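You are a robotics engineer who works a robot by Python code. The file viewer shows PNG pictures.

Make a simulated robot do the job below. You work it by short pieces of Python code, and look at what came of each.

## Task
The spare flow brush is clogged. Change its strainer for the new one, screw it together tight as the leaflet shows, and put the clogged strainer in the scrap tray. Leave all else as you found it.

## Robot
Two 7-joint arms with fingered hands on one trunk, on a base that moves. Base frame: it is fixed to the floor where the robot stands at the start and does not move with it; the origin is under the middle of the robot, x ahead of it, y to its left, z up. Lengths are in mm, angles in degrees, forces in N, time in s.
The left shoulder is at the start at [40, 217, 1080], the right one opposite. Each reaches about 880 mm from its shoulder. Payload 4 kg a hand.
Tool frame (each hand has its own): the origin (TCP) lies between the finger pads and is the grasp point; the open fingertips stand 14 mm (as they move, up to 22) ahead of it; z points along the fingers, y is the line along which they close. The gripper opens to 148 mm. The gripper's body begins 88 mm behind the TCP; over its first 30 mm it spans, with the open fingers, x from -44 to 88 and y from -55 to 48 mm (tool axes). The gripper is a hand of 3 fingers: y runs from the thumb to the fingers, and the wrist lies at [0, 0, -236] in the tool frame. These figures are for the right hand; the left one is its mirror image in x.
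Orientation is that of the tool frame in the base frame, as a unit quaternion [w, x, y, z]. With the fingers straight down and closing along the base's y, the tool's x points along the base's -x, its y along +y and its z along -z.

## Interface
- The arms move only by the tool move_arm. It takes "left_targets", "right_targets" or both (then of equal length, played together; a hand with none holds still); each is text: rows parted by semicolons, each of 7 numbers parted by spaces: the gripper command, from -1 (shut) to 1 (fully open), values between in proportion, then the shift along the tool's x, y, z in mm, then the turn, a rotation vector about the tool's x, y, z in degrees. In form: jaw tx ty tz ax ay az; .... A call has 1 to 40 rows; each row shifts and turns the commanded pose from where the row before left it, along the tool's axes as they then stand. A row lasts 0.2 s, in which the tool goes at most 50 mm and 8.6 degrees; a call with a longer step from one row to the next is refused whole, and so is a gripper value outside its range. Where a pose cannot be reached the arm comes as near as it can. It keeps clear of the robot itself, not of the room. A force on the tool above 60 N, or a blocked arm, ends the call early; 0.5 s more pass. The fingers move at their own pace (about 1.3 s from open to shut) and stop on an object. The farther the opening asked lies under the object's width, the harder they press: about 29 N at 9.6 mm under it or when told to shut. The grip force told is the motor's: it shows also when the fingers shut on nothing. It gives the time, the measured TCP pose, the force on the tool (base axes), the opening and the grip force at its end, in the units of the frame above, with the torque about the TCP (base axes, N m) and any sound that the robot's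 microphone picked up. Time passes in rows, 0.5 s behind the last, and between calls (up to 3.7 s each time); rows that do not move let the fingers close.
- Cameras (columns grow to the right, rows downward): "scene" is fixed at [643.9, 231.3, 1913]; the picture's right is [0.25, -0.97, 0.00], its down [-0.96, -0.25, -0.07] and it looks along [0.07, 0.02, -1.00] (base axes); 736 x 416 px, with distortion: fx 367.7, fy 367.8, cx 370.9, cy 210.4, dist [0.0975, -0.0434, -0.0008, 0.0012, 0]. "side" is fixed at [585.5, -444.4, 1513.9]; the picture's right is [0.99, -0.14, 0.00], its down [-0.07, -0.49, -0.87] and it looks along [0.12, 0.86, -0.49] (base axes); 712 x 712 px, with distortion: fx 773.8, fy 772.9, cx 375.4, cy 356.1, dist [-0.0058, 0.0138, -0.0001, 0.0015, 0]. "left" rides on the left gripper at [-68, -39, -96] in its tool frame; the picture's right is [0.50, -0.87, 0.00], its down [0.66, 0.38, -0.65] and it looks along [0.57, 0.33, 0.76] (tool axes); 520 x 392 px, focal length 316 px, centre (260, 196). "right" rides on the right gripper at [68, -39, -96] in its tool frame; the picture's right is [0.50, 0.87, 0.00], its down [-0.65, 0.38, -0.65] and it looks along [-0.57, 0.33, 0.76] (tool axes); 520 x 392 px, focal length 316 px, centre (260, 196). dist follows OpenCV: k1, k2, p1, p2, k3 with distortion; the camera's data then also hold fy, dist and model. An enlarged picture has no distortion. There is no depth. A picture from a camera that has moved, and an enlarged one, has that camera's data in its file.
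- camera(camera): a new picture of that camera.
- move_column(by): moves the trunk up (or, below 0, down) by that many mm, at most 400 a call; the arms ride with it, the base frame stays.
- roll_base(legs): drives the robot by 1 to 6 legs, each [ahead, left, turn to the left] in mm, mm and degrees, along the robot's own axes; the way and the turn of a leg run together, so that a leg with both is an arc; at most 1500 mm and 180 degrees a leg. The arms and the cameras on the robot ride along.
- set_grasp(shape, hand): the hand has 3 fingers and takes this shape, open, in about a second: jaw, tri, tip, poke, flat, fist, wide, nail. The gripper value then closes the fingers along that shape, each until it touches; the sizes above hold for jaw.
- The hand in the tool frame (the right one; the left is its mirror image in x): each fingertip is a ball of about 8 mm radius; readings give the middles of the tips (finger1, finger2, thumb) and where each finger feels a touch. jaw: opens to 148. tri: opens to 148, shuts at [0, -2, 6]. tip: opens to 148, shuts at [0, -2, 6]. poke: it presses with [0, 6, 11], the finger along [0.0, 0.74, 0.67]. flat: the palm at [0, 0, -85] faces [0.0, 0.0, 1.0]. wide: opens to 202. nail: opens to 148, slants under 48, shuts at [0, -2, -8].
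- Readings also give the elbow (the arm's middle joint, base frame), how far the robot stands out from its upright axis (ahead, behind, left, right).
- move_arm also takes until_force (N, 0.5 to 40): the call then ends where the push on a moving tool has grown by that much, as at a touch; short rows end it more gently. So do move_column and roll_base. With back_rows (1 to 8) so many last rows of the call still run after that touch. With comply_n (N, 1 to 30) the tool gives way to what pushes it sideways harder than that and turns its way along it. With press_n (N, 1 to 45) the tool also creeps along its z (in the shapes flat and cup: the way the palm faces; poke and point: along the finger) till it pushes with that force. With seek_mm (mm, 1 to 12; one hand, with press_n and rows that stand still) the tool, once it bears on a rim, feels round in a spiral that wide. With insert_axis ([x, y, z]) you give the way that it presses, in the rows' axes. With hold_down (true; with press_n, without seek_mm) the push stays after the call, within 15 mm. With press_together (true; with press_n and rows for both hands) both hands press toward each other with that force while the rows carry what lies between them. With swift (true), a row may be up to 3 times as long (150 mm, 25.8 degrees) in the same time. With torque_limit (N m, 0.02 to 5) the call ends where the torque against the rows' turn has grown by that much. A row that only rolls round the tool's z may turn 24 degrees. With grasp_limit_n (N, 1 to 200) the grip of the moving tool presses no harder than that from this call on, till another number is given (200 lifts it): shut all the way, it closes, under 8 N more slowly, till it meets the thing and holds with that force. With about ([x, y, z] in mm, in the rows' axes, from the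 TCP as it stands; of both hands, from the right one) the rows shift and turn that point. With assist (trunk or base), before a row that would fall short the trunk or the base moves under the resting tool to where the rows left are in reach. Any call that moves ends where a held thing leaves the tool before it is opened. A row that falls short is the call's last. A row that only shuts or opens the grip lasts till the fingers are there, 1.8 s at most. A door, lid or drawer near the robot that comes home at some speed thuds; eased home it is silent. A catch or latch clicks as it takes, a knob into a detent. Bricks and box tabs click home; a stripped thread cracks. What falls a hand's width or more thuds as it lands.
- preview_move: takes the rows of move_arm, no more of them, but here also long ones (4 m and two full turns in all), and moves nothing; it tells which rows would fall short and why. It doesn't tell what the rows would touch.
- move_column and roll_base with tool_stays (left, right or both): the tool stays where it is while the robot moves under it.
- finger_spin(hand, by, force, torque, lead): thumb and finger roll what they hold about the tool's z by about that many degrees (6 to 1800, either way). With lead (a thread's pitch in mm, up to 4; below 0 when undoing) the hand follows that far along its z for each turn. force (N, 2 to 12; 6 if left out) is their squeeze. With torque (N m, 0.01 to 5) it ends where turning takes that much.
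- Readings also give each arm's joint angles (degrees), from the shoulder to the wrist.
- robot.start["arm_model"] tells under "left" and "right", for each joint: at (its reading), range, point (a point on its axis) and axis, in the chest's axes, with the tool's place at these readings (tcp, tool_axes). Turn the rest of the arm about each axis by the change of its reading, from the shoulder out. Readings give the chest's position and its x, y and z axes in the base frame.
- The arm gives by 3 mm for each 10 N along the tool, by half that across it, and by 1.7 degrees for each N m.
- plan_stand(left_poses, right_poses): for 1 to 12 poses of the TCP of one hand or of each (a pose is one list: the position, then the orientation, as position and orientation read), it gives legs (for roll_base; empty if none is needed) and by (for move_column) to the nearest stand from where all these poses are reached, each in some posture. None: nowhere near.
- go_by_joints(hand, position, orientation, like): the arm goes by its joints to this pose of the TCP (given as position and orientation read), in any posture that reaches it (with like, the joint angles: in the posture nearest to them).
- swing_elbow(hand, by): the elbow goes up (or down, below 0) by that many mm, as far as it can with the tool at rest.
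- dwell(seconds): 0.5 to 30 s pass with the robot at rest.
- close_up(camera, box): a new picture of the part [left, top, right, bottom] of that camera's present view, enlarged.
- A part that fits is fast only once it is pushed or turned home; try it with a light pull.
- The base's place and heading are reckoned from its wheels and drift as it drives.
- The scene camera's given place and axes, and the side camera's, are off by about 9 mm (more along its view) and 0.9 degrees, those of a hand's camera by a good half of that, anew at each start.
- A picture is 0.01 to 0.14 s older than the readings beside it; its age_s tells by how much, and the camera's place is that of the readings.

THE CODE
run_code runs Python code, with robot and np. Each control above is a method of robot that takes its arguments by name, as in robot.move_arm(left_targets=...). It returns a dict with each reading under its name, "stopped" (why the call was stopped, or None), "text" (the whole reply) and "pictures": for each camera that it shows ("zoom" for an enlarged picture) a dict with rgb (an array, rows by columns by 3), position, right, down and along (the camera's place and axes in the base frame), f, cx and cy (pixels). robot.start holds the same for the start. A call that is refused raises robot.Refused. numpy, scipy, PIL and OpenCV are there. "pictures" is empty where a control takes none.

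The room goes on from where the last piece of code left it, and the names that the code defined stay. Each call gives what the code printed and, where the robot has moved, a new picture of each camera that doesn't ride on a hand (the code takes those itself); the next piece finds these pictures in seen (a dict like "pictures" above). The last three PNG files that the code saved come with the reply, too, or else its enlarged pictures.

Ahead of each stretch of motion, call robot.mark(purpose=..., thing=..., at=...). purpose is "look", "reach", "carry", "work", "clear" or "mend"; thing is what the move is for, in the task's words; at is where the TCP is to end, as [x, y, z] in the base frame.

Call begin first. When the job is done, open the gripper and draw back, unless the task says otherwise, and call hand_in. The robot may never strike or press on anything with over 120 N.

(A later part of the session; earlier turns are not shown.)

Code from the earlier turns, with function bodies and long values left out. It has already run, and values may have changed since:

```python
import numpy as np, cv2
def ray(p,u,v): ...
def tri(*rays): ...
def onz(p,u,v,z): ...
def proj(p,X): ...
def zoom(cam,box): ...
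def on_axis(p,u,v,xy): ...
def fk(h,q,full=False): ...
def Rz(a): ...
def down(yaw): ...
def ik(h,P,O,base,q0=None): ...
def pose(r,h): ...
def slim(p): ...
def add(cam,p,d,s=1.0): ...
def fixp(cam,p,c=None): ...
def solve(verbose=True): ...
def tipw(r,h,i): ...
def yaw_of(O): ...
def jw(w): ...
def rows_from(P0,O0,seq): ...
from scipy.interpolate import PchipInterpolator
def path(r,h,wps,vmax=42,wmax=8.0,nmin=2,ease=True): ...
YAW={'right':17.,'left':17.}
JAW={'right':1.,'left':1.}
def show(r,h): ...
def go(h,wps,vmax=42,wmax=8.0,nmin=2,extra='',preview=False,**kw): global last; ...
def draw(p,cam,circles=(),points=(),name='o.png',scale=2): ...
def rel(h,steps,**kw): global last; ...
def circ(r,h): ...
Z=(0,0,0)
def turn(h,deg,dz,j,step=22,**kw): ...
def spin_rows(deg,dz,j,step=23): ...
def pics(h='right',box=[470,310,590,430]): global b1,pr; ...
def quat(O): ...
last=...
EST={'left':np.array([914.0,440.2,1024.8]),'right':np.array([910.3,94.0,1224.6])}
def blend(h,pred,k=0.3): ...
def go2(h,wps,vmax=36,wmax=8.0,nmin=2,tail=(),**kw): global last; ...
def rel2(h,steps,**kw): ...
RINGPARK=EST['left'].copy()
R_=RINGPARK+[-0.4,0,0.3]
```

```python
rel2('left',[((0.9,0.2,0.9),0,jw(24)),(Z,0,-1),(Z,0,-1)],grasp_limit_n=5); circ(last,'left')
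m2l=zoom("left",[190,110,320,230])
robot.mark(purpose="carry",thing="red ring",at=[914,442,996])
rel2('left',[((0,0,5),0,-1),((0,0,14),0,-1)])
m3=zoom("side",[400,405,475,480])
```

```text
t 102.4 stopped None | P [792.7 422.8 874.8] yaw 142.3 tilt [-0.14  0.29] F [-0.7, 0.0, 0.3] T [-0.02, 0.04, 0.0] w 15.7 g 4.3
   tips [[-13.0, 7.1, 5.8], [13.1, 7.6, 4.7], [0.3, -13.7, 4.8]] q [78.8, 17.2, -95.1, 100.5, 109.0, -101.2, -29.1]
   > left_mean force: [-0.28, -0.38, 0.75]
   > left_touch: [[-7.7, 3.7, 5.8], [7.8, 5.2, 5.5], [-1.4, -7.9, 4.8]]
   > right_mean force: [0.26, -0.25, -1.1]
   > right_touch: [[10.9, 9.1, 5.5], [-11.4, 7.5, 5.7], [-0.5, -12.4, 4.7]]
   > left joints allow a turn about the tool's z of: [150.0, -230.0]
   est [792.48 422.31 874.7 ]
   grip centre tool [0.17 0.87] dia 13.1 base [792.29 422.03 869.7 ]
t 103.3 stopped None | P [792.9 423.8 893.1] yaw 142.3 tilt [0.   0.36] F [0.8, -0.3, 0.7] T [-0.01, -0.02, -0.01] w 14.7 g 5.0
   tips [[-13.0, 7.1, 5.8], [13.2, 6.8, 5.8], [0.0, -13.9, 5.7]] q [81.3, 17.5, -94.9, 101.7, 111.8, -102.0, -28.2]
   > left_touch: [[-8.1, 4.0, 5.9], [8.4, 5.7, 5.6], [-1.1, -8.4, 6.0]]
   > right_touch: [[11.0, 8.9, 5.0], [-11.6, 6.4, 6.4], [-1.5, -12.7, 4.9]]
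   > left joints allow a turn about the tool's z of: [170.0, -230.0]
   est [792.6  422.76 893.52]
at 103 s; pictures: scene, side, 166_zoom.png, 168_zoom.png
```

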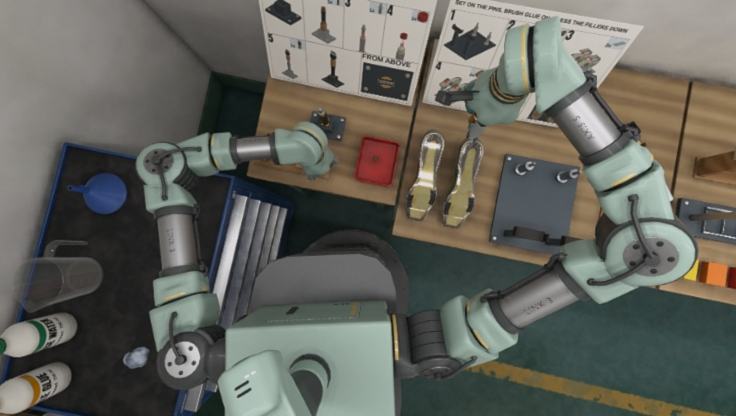

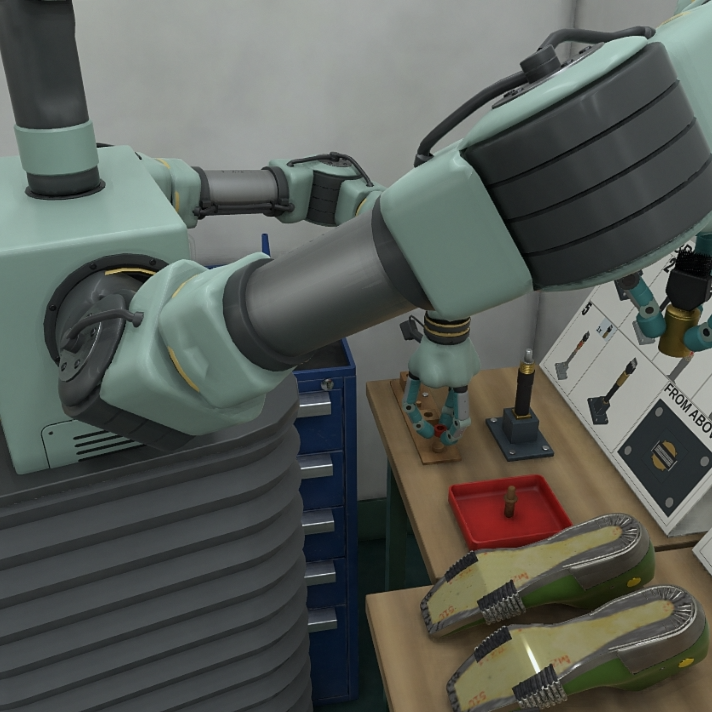

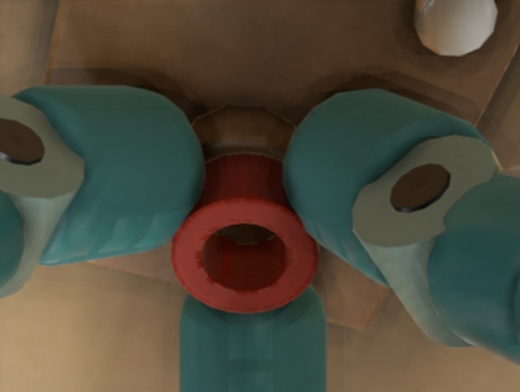

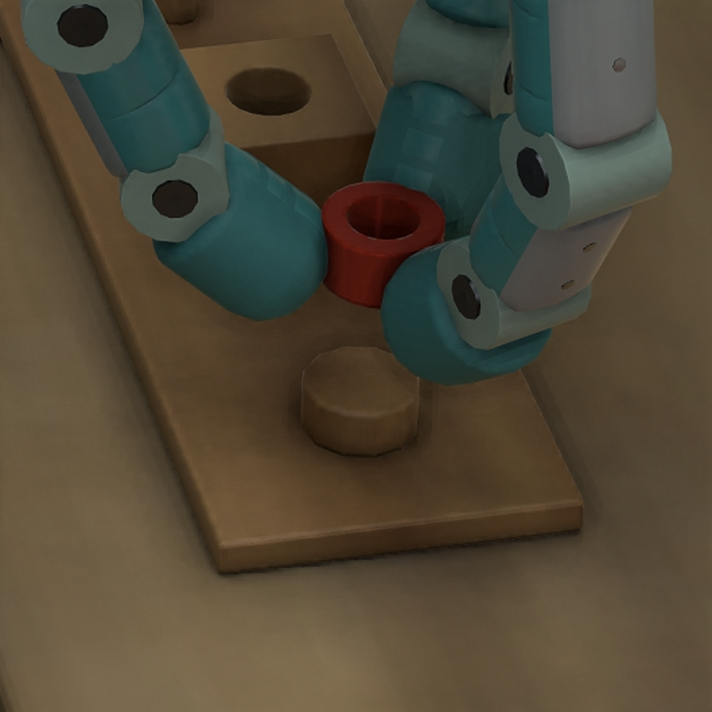

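```python
go2('left',[((803,424,965),-214,-1),((858,433,1030),-205,-1),((909,441,1032),-200,-1),((914.0,442.2,1016),-200,-1)],vmax=32)
circ(last,'left')
k1=zoom("side",[495,325,560,390]); k1l=zoom("left",[200,110,310,220])
```

```text
t 105.5 stopped None | P [ 914.   441.5 1014.2] yaw 160.0 tilt [-0.09  0.13] F [-0.4, -0.2, -0.6] T [0.04, 0.02, 0.02] w 14.7 g 5.0
   tips [[-13.0, 7.1, 5.8], [13.2, 6.8, 5.8], [0.0, -13.9, 5.7]] q [95.1, 7.9, -93.0, 69.0, 130.3, -109.0, -31.4]
   > left_touch: [[-7.9, 4.1, 5.5], [8.3, 4.7, 4.8], [-1.1, -8.1, 6.1]]
   > right_touch: [[11.0, 9.7, 4.7], [-10.9, 6.4, 5.6], [-1.5, -12.0, 4.5]]
   > left joints allow a turn about the tool's z of: [170.0, -230.0]
   est [ 914.    441.99 1015.46]
   grip centre tool [0.03 0.64] dia 13.1 base [ 913.8   440.9  1008.43]
at 106 s; pictures: scene, side, 171_zoom.png, 172_zoom.png
```

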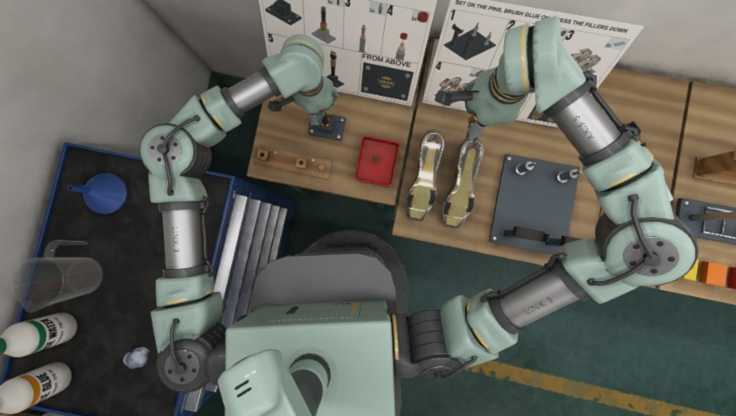

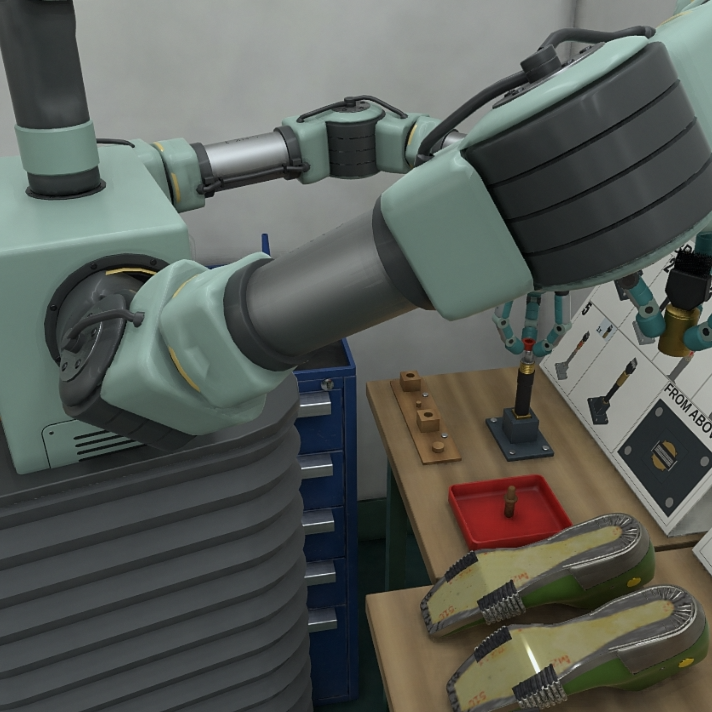

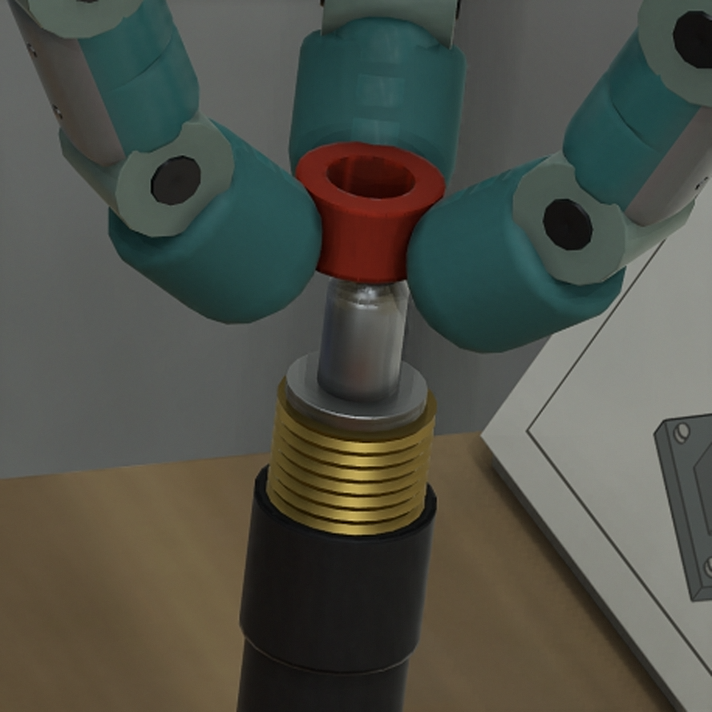

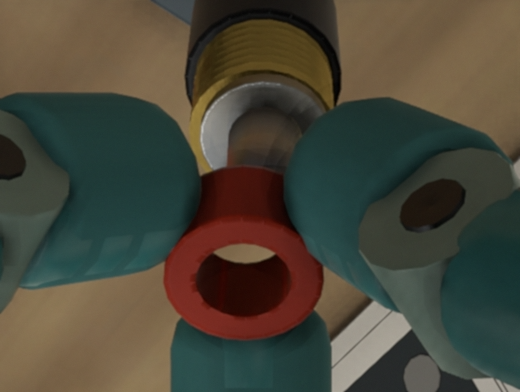

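```python
A=fixp('side',k1);Lc=fixp('left',k1l)
print(tri(ray(A,370.5,177),ray(Lc,243.5,279))[0]-tri(ray(A,357,386),ray(Lc,265,137))[0])
robot.mark(purpose="work",thing="red ring (onto the strainer)",at=[915.5,443.5,995])
rel2('left',[((1.5,1.4,-1),0,-1),((0,0,-2),0,-1),((0,0,-3),0,-1),((0,0,-4),0,-1),((0,0,-5),0,-1),((0,0,-3),0,-1),((0,0,-2),0,-1),((0,0,-1),0,-1)],until_force=2.5)
k1=zoom("side",[495,335,560,400]); k1l=zoom("left",[200,110,310,220])
```

```text
[-2.16 -0.86 30.55]
t 107.5 stopped None | P [914.9 443.5 995.3] yaw 160.0 tilt [0.04 0.23] F [0.1, -1.3, 0.2] T [0.0, 0.0, 0.0] w 13.8 g 4.8
   tips [[-13.0, 7.1, 5.8], [13.2, 6.8, 5.8], [0.0, -13.9, 5.7]] q [93.0, 7.9, -93.0, 68.5, 127.7, -107.6, -32.5]
   > left_touch: [[-8.5, 4.1, 5.8], [6.9, 4.3, 6.7], [-0.2, -7.7, 6.0]]
   > right_touch: [[10.9, 8.8, 4.8], [-11.3, 7.5, 6.0], [-1.9, -12.2, 4.5]]
   > left joints allow a turn about the tool's z of: [160.0, -230.0]
   est [915.32 443.42 994.71]
at 108 s; pictures: scene, side, 175_zoom.png, 176_zoom.png
```

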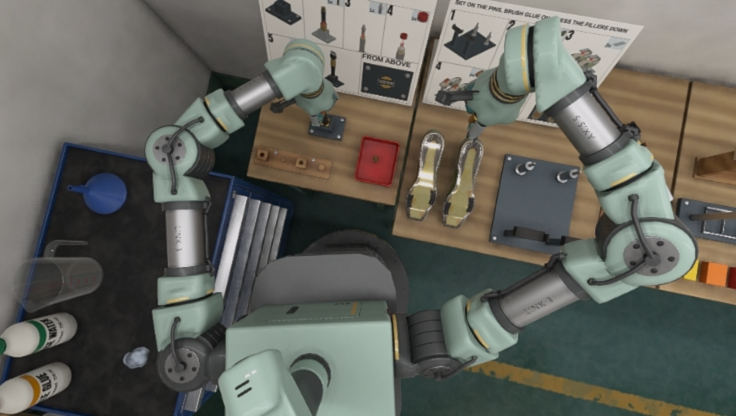

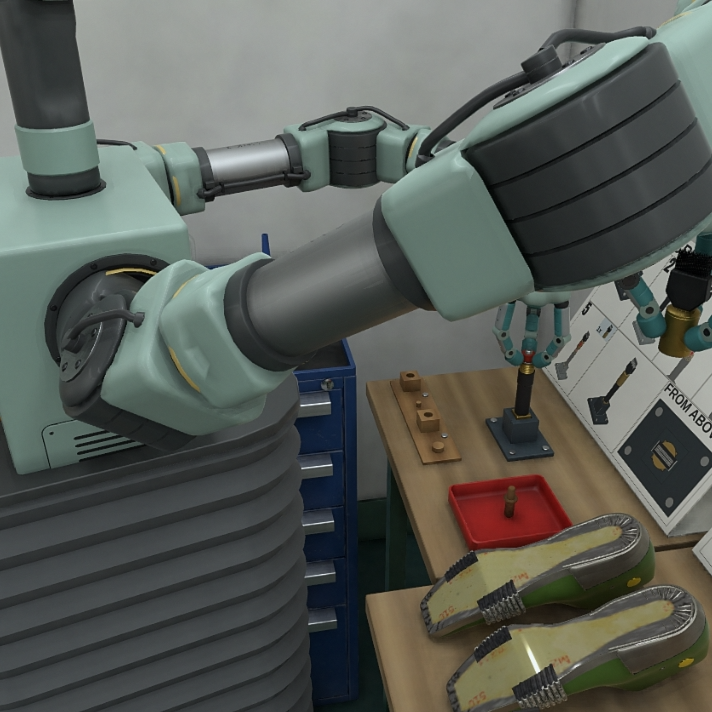

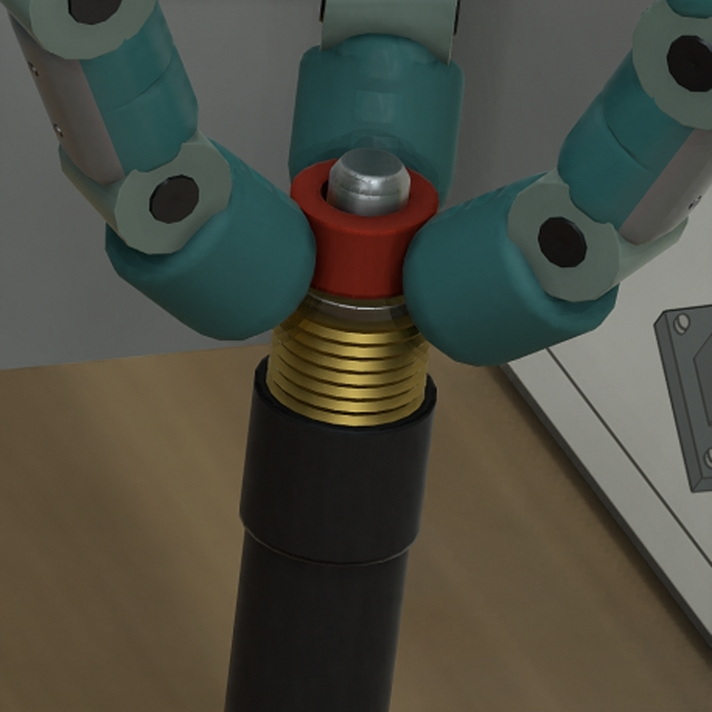

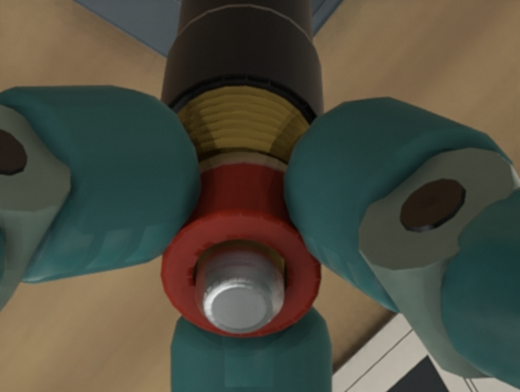

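```python
rel2('left',[((0.1,-0.6,-1.6),0,-1),((0,0,-0.9),0,-1),(Z,0,-1)])
robot.mark(purpose="clear",thing="red ring",at=[735,630,1060])
rel2('left',[(Z,0,jw(30)),((0,0,9),0,jw(32)),((0,0,24),0,jw(36))])
k1=zoom("side",[495,335,560,400]); k1l=zoom("left",[200,80,310,190])
```

```text
t 108.3 stopped None | P [914.9 443.7 993.2] yaw 160.0 tilt [0.15 0.21] F [0.5, 0.4, 2.3] T [0.06, 0.02, -0.02] w 13.9 g 4.5
   tips [[-13.0, 7.1, 5.8], [12.7, 6.4, 4.7], [0.0, -13.9, 5.7]] q [92.8, 7.6, -92.9, 68.1, 127.4, -107.4, -32.7]
   > left_touch: [[-9.2, 4.1, 6.1], [6.8, 5.3, 5.5], [-1.3, -9.0, 6.3]]
   > right_touch: [[11.6, 8.8, 5.2], [-11.4, 6.2, 6.2], [-0.3, -11.8, 5.6]]
   > left joints allow a turn about the tool's z of: [160.0, -230.0]
   est [915.26 443.09 992.51]
t 110.3 stopped None | P [ 915.6  442.5 1028.1] yaw 160.0 tilt [0.15 0.21] F [-0.9, 0.2, 0.2] T [0.02, 0.0, 0.0] w 36.1 g 0.1
   tips [[-22.3, 12.4, 4.7], [22.8, 12.9, 6.3], [0.7, -26.0, 5.4]] q [96.1, 7.6, -92.6, 67.9, 131.6, -110.3, -31.4]
   > right_touch: [[10.3, 8.6, 5.7], [-11.0, 6.8, 6.1], [-1.1, -12.3, 5.0]]
   > left joints allow a turn about the tool's z of: [170.0, -230.0]
   est [ 915.36  442.91 1026.29]
at 110 s; pictures: scene, side, 180_zoom.png, 181_zoom.png
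```

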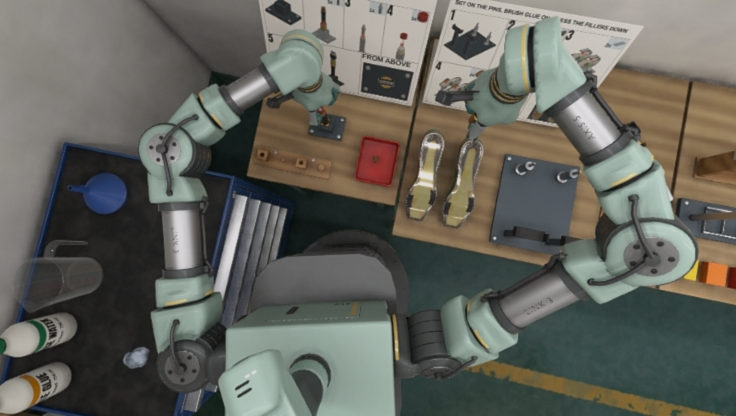

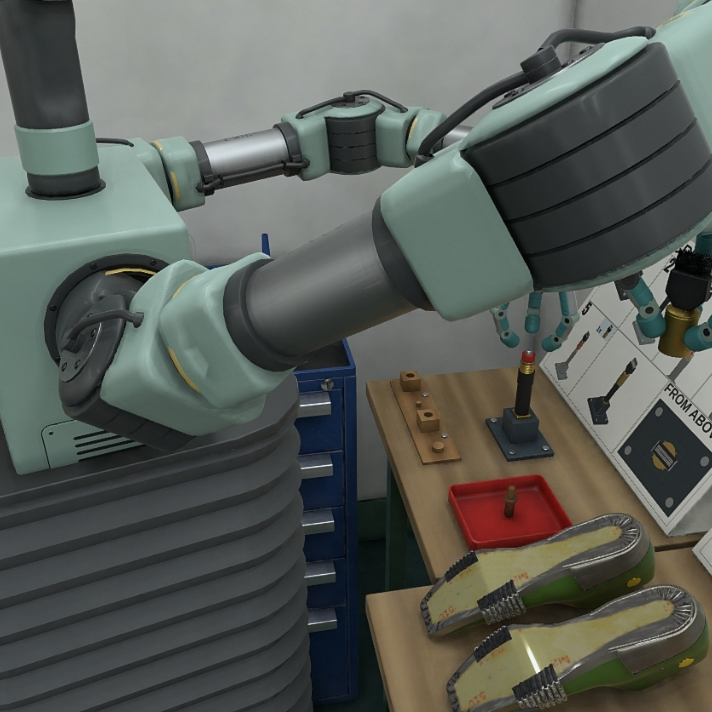

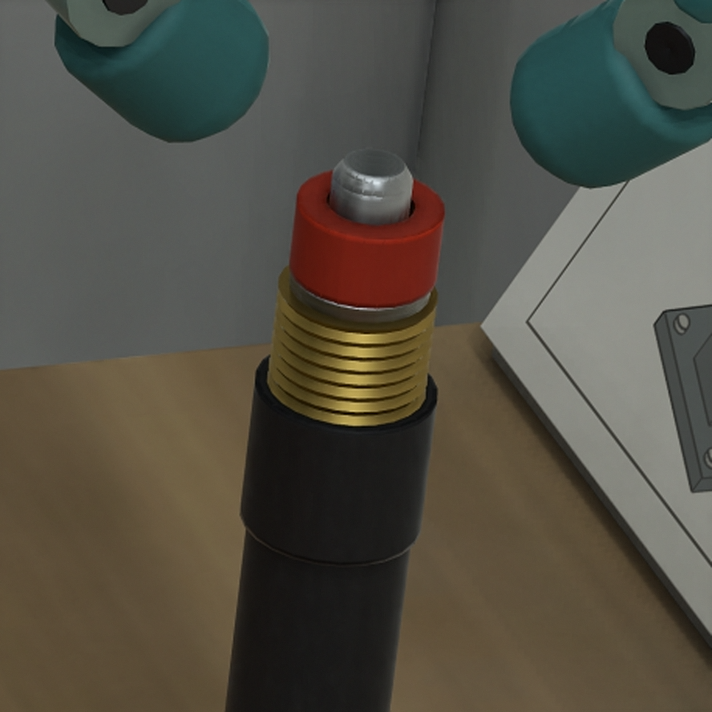

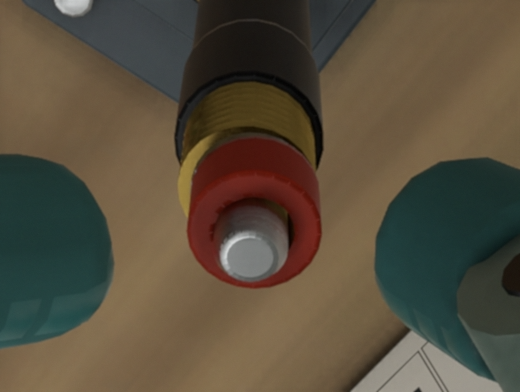

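```python
def pathn(h,wps,n,vs=36,ws=8.):
    K=np.array([[*EST[h],YAW[h],JAW[h]]]+[[*p,y,j] for p,y,j in wps],float)
    seg=np.maximum(np.linalg.norm(np.diff(K[:,:3],axis=0),axis=1)/vs,np.abs(np.diff(K[:,3]))/ws)+1e-3
    s=np.r_[0,np.cumsum(seg)]; I=PchipInterpolator(s,K); w=np.ones(n); w[0]=0.5; w[-1]=0.35; w[-2]=0.7
    Q=I(np.r_[0,np.cumsum(w)]/w.sum()*s[-1])
    return [(q[:3],down(q[3]),np.clip(q[4],-1,1)) for q in Q[1:]]
LW=[((880,478,1052),-196,jw(50)),((735,630,1062),-180,jw(90))]
RW=[((912,360,1110),284,-1),((914.6,434,1062),293,-1),((914.9,441,1036),295,-1)]
sl=pathn('left',LW,9); sr=pathn('right',RW,15); sl=sl+[sl[-1]]*7; sr=[(EST['right'],down(YAW['right']),-1)]+sr
lt=rows_from(EST['left'],down(YAW['left']),sl); rt_=rows_from(EST['right'],down(YAW['right']),sr)
pv=robot.preview_move(left_targets=lt,right_targets=rt_)['text']; print(pv)
if 'every row is in reach' in pv:
    robot.mark(purpose="carry",thing="flow brush head",at=[915,441,1002])
    last=robot.move_arm(left_targets=lt,right_targets=rt_)
    for h,W in (('left',LW),('right',RW)):
        YAW[h]=W[-1][1];JAW[h]=W[-1][2];show(last,h);blend(h,np.array(W[-1][0],float))
    circ(last,'right')
    n1=zoom("side",[480,310,580,410]); n1r=zoom("right",[200,60,310,170]); nl=robot.camera(camera="left")['pictures']['left']
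    u=proj(fixp('left',nl),(915,441,1005)); print(u); n1l=zoom("left",[int(u[0]-50),int(u[1]-45),int(u[0]+50),int(u[1]+45)])
```

```text
every row is in reach
left fingertips at the last pose, as now bent (base frame): [[713.0, 617.0, 1055.0], [758.0, 617.0, 1055.0], [735.0, 656.0, 1055.0]]
right fingertips at the last pose, as now bent (base frame): [[918.0, 461.0, 1030.0], [930.0, 431.0, 1030.0], [899.0, 434.0, 1031.0]]
t 114.7 stopped None | P [ 734.3  629.2 1060.2] yaw 179.7 tilt [ 0.11 -0.11] F [0.6, 0.2, -0.9] T [0.0, 0.01, -0.01] w 89.6 g 0.0
   tips [[-46.0, 27.1, 6.3], [46.3, 26.7, 5.8], [-0.6, -52.6, 5.9]] q [107.1, 48.5, -98.8, 111.4, 136.7, -108.9, -10.4]
   > right_touch: [[10.4, 9.1, 4.6], [-11.2, 5.9, 6.0], [-0.7, -12.1, 5.3]]
   > left joints allow a turn about the tool's z of: [200.0, -210.0]
   > right joints allow a turn about the tool's z of: [330.0, -10.0]
   est [ 734.79  629.76 1061.46]
t 114.7 stopped None | P [ 915.1  441.8 1036.6] yaw -65.1 tilt [ 0.29 -0.18] F [-0.5, -0.1, -0.7] T [-0.01, 0.0, -0.04] w 22.2 g 8.9
   tips [[15.8, 9.3, 5.4], [-16.0, 8.6, 5.9], [0.1, -17.7, 5.1]] q [107.1, 3.1, -112.3, 65.9, -94.0, 93.9, -158.9]
   > right_touch: [[10.4, 9.1, 4.6], [-11.2, 5.9, 6.0], [-0.7, -12.1, 5.3]]
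   > left joints allow a turn about the tool's z of: [200.0, -210.0]
   > right joints allow a turn about the tool's z of: [330.0, -10.0]
   est [ 914.96  441.24 1036.18]
   grip centre tool [0.09 0.37] dia 20.1 base [ 915.43  442.02 1031.13]
[189.09 336.76]
at 115 s; pictures: scene, side, 185_zoom.png, 186_zoom.png, 188_zoom.png
```

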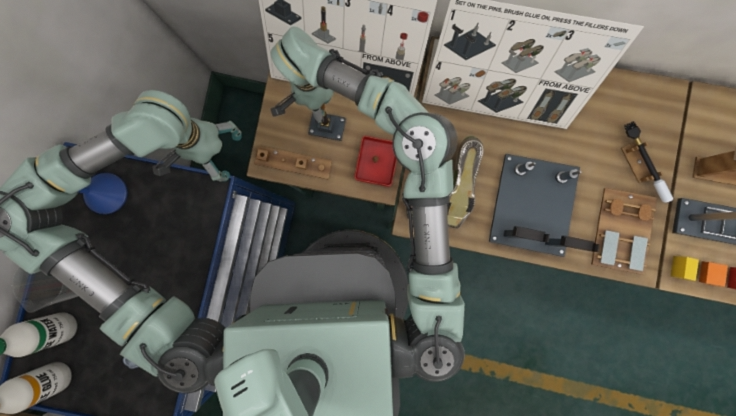

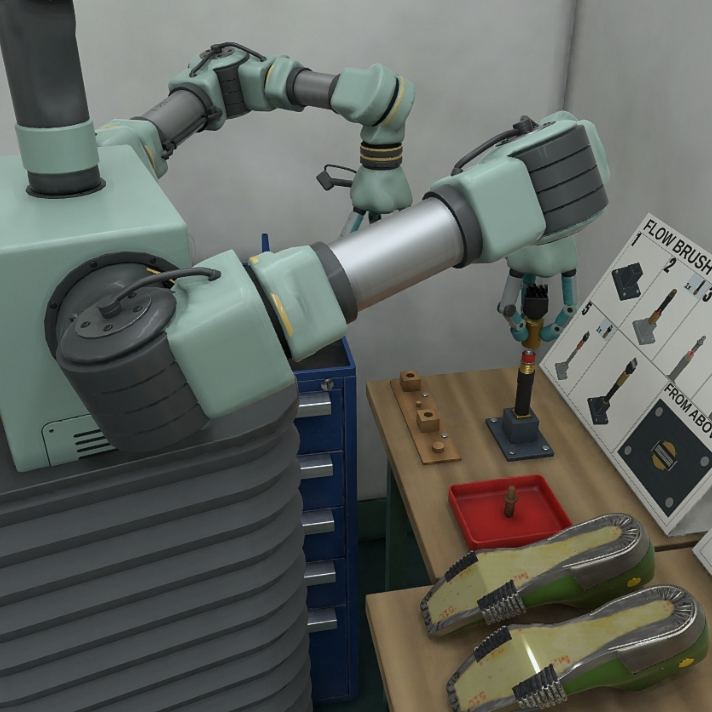

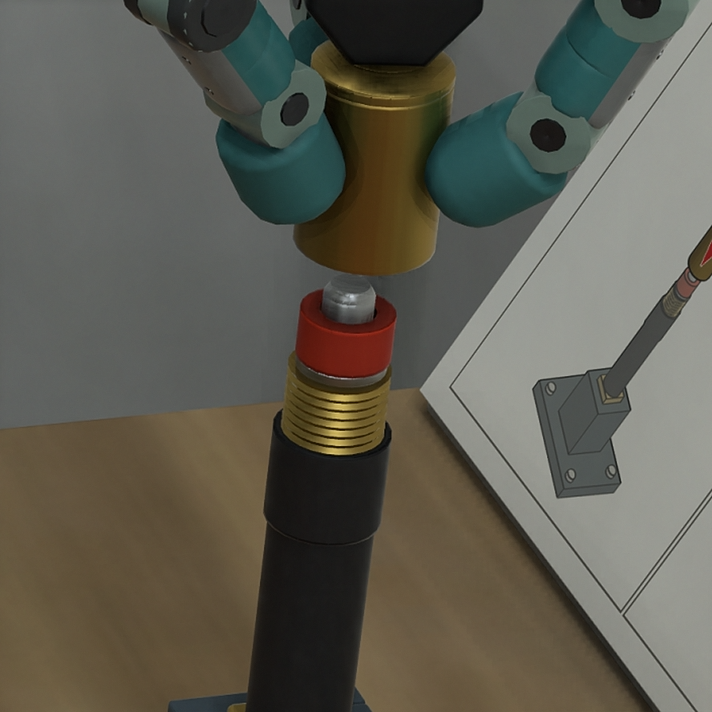

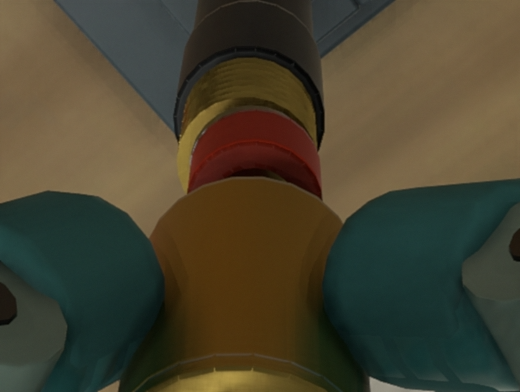

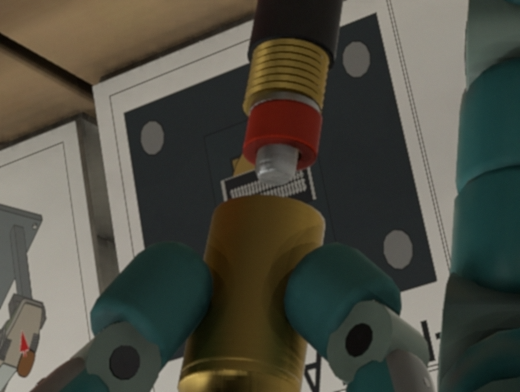

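```python
A=fixp('side',n1);Lc=fixp('left',n1l)
sb=tri(ray(A,365,243),ray(Lc,269.5,218)); tt=tri(ray(A,339,370),ray(Lc,285.5,101)); st=tri(ray(A,383,72),ray(Lc,241,388)); print(sb,tt,st,sb[0]-tt[0],st[0]-tt[0],sep='\n')
robot.mark(purpose="work",thing="flow brush head (onto the thread)",at=[913,442.5,1002])
rel2('right',[((-1.8,1.1,-4),0,-1),((-0.5,0.3,-5),0,-1),((0,0,-2),0,-1)])
n1=zoom("side",[490,320,570,400]); n1r=zoom("right",[200,60,310,170]); n1l=zoom("left",[150,290,230,362])
```

```text
(array([ 917.7 ,  442.44, 1008.83]), [0.0, 0.0])
(array([915.96, 443.27, 980.11]), [0.2, 0.2])
(array([ 917.05,  442.43, 1045.99]), [0.3, 0.3])
[ 1.75 -0.83 28.72]
[ 1.1  -0.84 65.88]
t 115.6 stopped None | P [ 912.9  443.1 1025.6] yaw -65.1 tilt [ 0.29 -0.18] F [-0.3, 0.3, -1.8] T [-0.02, 0.01, 0.02] w 22.2 g 9.1
   tips [[15.8, 9.3, 5.4], [-16.0, 8.6, 5.9], [0.1, -17.7, 5.1]] q [106.1, 3.0, -112.4, 66.4, -94.4, 92.7, -157.6]
   > right_touch: [[10.7, 9.1, 4.9], [-10.4, 6.0, 5.9], [-0.8, -12.1, 5.0]]
   > right joints allow a turn about the tool's z of: [330.0, -10.0]
   est [ 912.73  442.78 1025.31]
at 116 s; pictures: scene, side, 191_zoom.png, 192_zoom.png, 193_zoom.png
```

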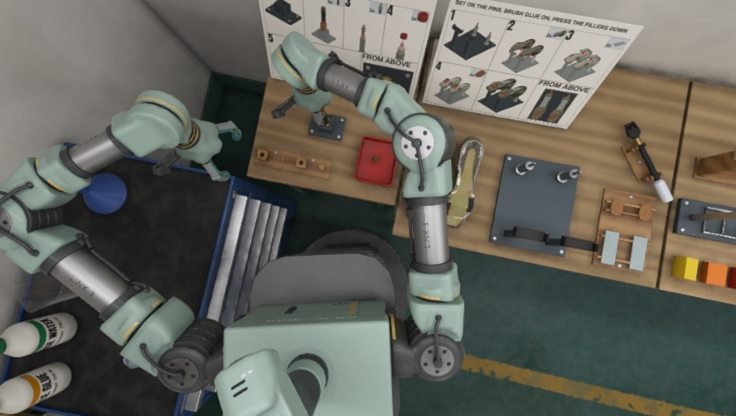

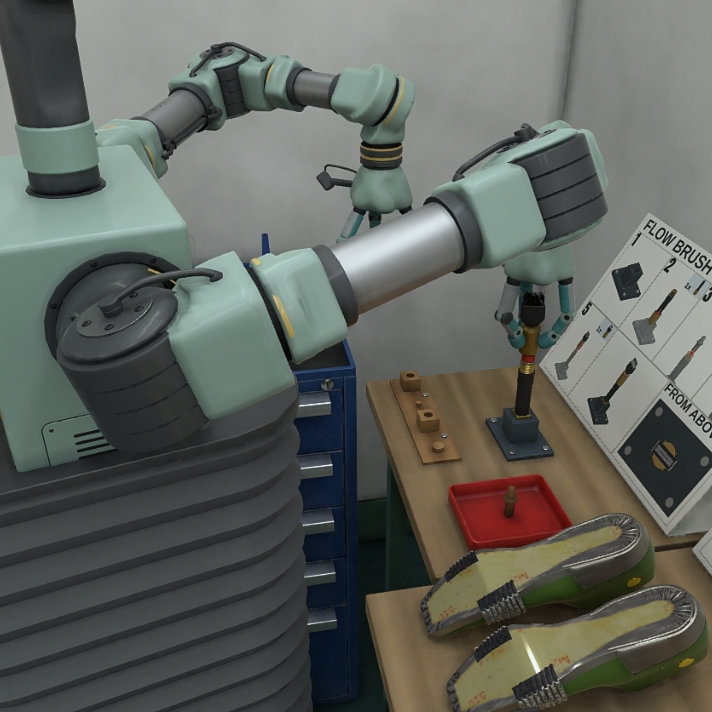

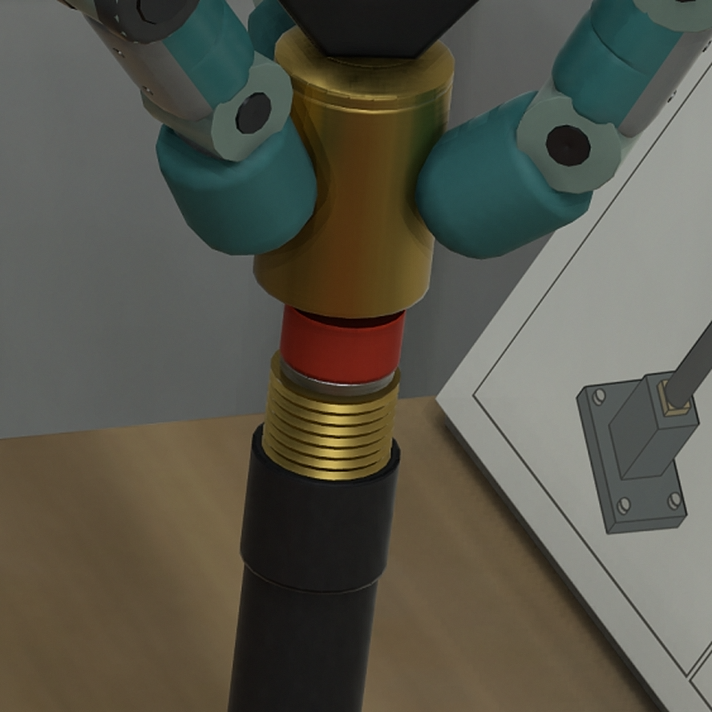

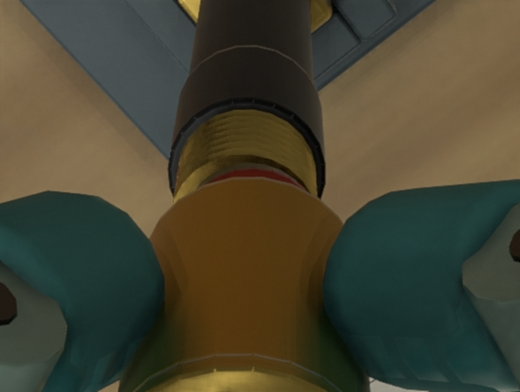

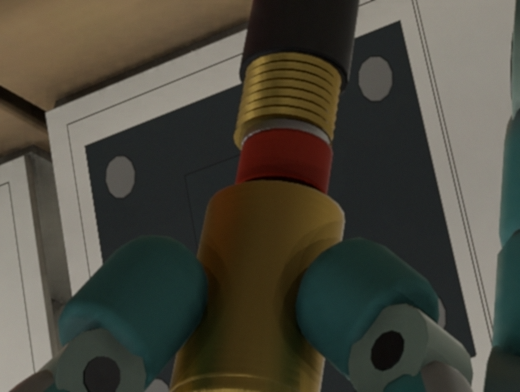

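```python
rel2('right',[((0.6,0,-2),0,-1),((0,0,-3),0,-1),((0,0,-5),0,-1),((0,0,-4),0,-1),((0,0,-4),0,-1),((0,0,-3),0,-1),((0,0,-2),0,-1),((0,0,-1.5),0,-1),((0,0,-1.5),0,-1)],until_force=3)
circ(last,'right')
n1=zoom("side",[470,310,590,430]); n1l=zoom("left",[150,290,230,362])
```

```text
t 117.5 stopped stopped in row 7 (right hand): the force on the tool changed by as much as was asked; the commanded pose now lies on the row's line, as far along as the tool got | P [ 913.2  443.  1008.1] yaw -65.1 tilt [ 0.39 -0.25] F [-0.1, -0.2, -0.2] T [-0.01, 0.01, 0.01] w 22.9 g 9.5
   tips [[15.8, 9.3, 5.4], [-16.5, 9.1, 5.0], [0.4, -16.9, 4.3]] q [104.5, 3.0, -112.8, 66.5, -95.1, 91.2, -156.7]
   > right_touch: [[10.9, 9.1, 5.2], [-10.9, 7.2, 5.3], [-1.4, -11.9, 5.4]]
   > right joints allow a turn about the tool's z of: [330.0, -10.0]
   > stopped in row 7 (right hand): the force on the tool changed by as much as was asked; the commanded pose now lies on the row's line, as far along as the tool got
   est [ 913.2  443.  1008.1]
   grip centre tool [-0.3   1.14] dia 20.1 base [ 914.39  443.19 1003.21]
at 118 s; pictures: scene, side, 196_zoom.png, 197_zoom.png
```

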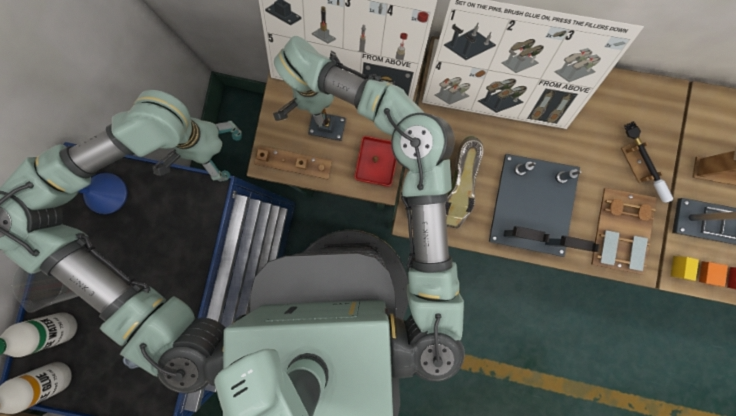

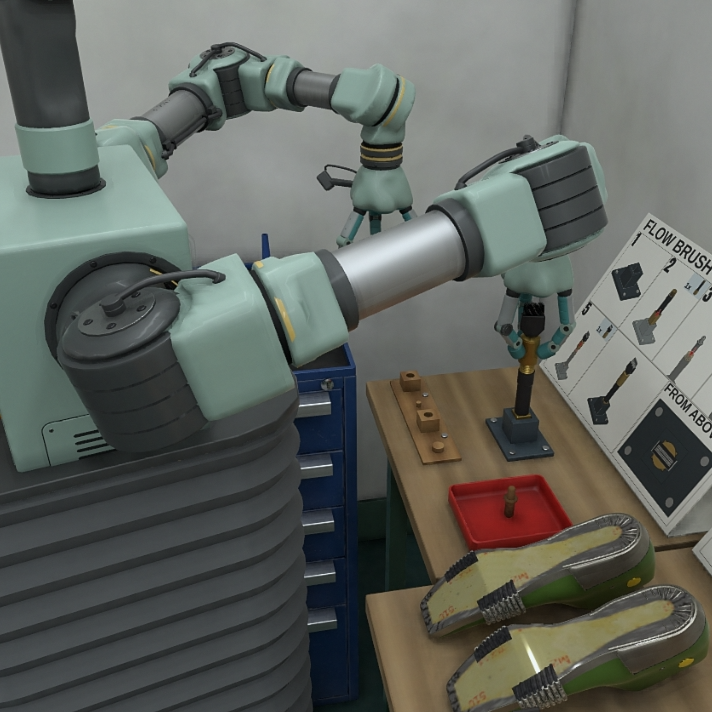

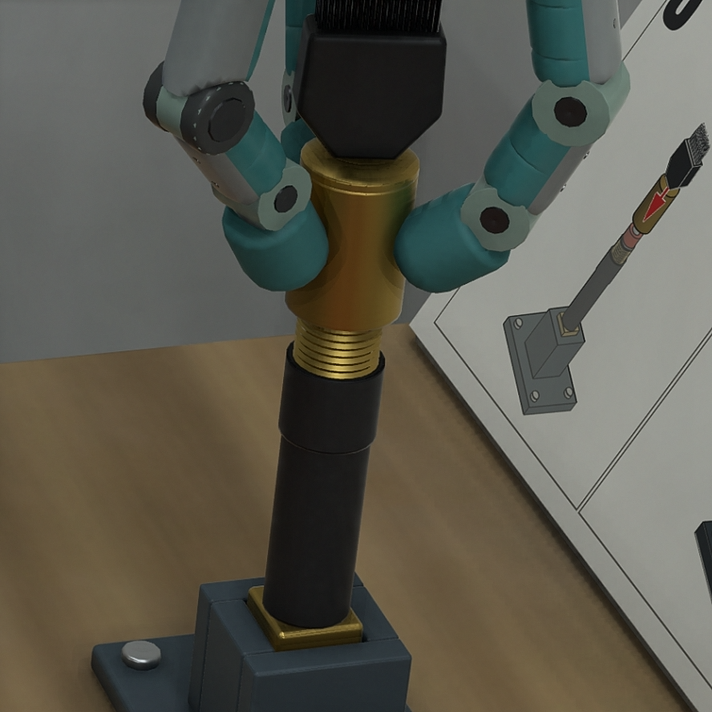

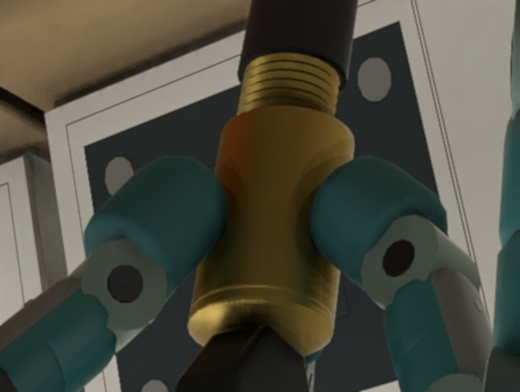

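```python
rel2('right',[((-0.5,-0.6,0),0,-1),((0,0,-1.5),0,-1),((0,0,-2),0,-1),((0,0,-2),0,-1),((0,0,-2),0,-1),((0,0,-1.5),0,-1),((0,0,-1.5),0,-1)],until_force=3)
circ(last,'right')
n1=zoom("side",[495,335,560,400]); n1l=zoom("left",[160,290,230,345]); n1r=zoom("right",[200,60,310,170])
```

```text
t 118.9 stopped stopped in row 4 (right hand): the force on the tool changed by as much as was asked; the commanded pose now lies on the row's line, as far along as the tool got | P [ 914.8  442.1 1008.8] yaw -65.1 tilt [ 0.39 -0.25] F [-0.1, -0.1, 1.0] T [-0.01, -0.03, -0.01] w 23.0 g 8.8
   tips [[17.2, 10.2, 5.3], [-15.5, 8.8, 4.8], [0.4, -16.9, 4.3]] q [104.5, 3.2, -112.8, 66.9, -95.1, 91.1, -156.5]
   > right_touch: [[10.7, 8.2, 5.1], [-10.9, 7.5, 4.8], [-1.9, -12.3, 5.1]]
   > right joints allow a turn about the tool's z of: [330.0, -10.0]
   > stopped in row 4 (right hand): the force on the tool changed by as much as was asked; the commanded pose now lies on the row's line, as far along as the tool got
   est [ 914.8  442.1 1008.8]
   grip centre tool [1.2  1.36] dia 20.6 base [ 915.56  443.74 1004.  ]
at 119 s; pictures: scene, side, 200_zoom.png, 201_zoom.png, 202_zoom.png
```

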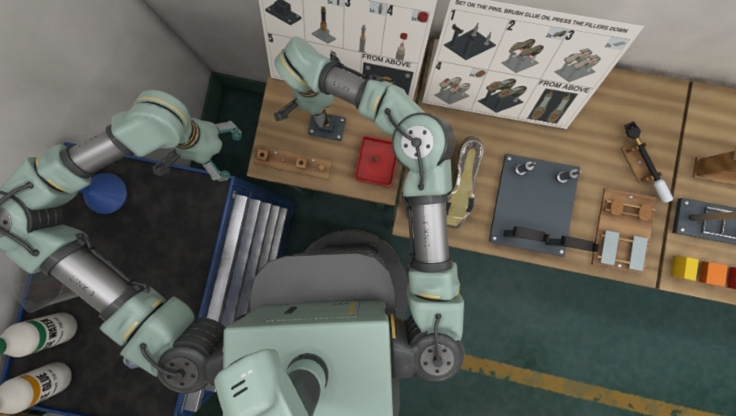

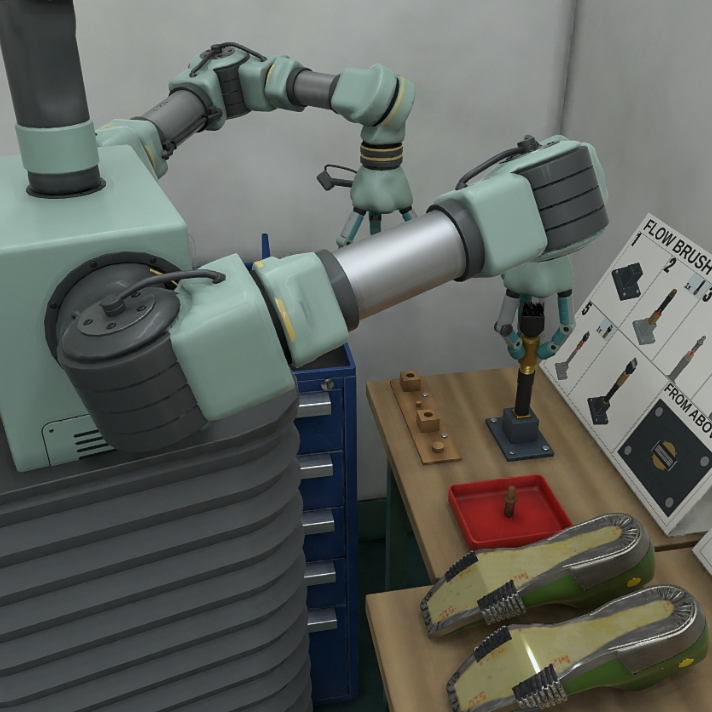

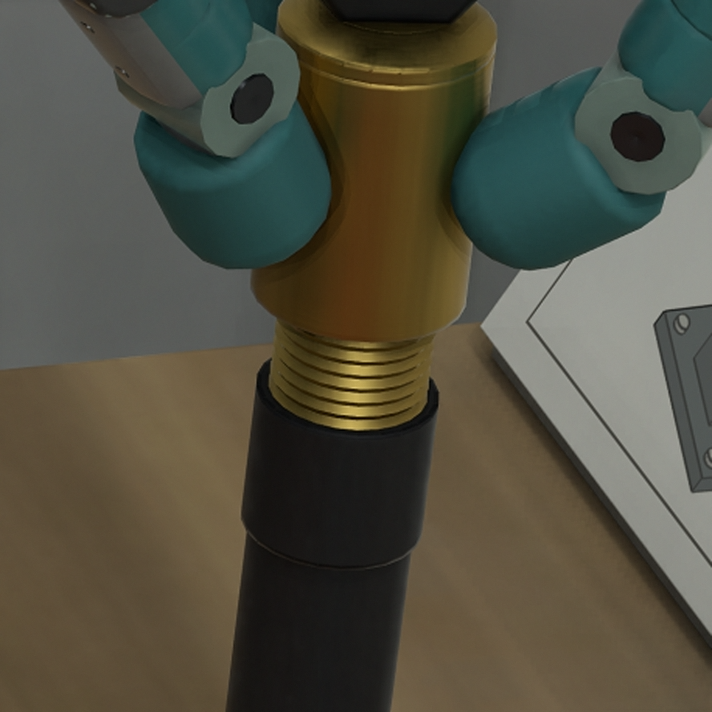

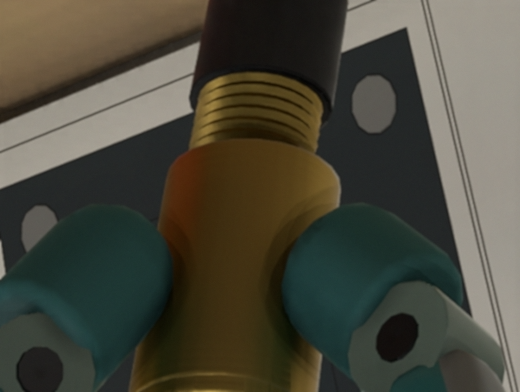

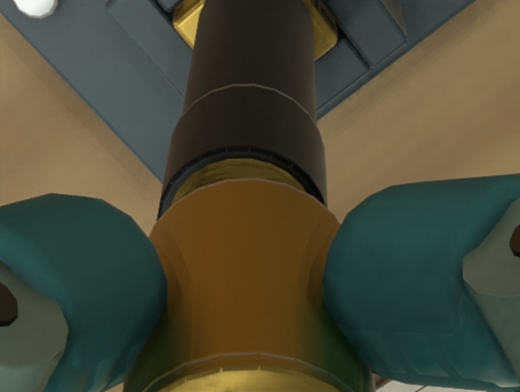

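```python
print(on_axis(fixp('side',n1),359,291,(915,440)))
robot.mark(purpose="work",thing="flow brush head (screw on)",at=[914,441,997])
rel2('right',[(Z,-5,-1)]+[(Z,-10,-1)]*11+[(Z,-5,-1)],press_n=3)
EST['right']=pose(last,'right')[0]
circ(last,'right')
n1=zoom("side",[470,310,590,430]); n1l=zoom("left",[150,290,230,362]); n1r=zoom("right",[200,60,310,170])
```

```text
[915.02 439.99 982.99]
t 122.1 stopped None | P [915.2 442.  998.8] yaw 175.0 tilt [-0.01 -0.23] F [0.9, 1.6, 2.6] T [0.01, -0.03, 0.03] w 23.0 g 9.2
   tips [[17.2, 10.2, 5.3], [-15.5, 8.8, 4.8], [0.4, -16.9, 4.3]] q [102.3, 3.6, -110.3, 66.5, -98.6, 92.7, -36.7]
   > right_touch: [[10.8, 8.9, 4.8], [-10.7, 6.7, 4.9], [-0.8, -11.8, 5.2]]
   > right joints allow a turn about the tool's z of: [210.0, -130.0]
   est [ 914.92  442.07 1005.8 ]
   grip centre tool [1.2  1.36] dia 20.6 base [916.27 440.52 994.01]
at 122 s; pictures: scene, side, 205_zoom.png, 206_zoom.png, 207_zoom.png
```

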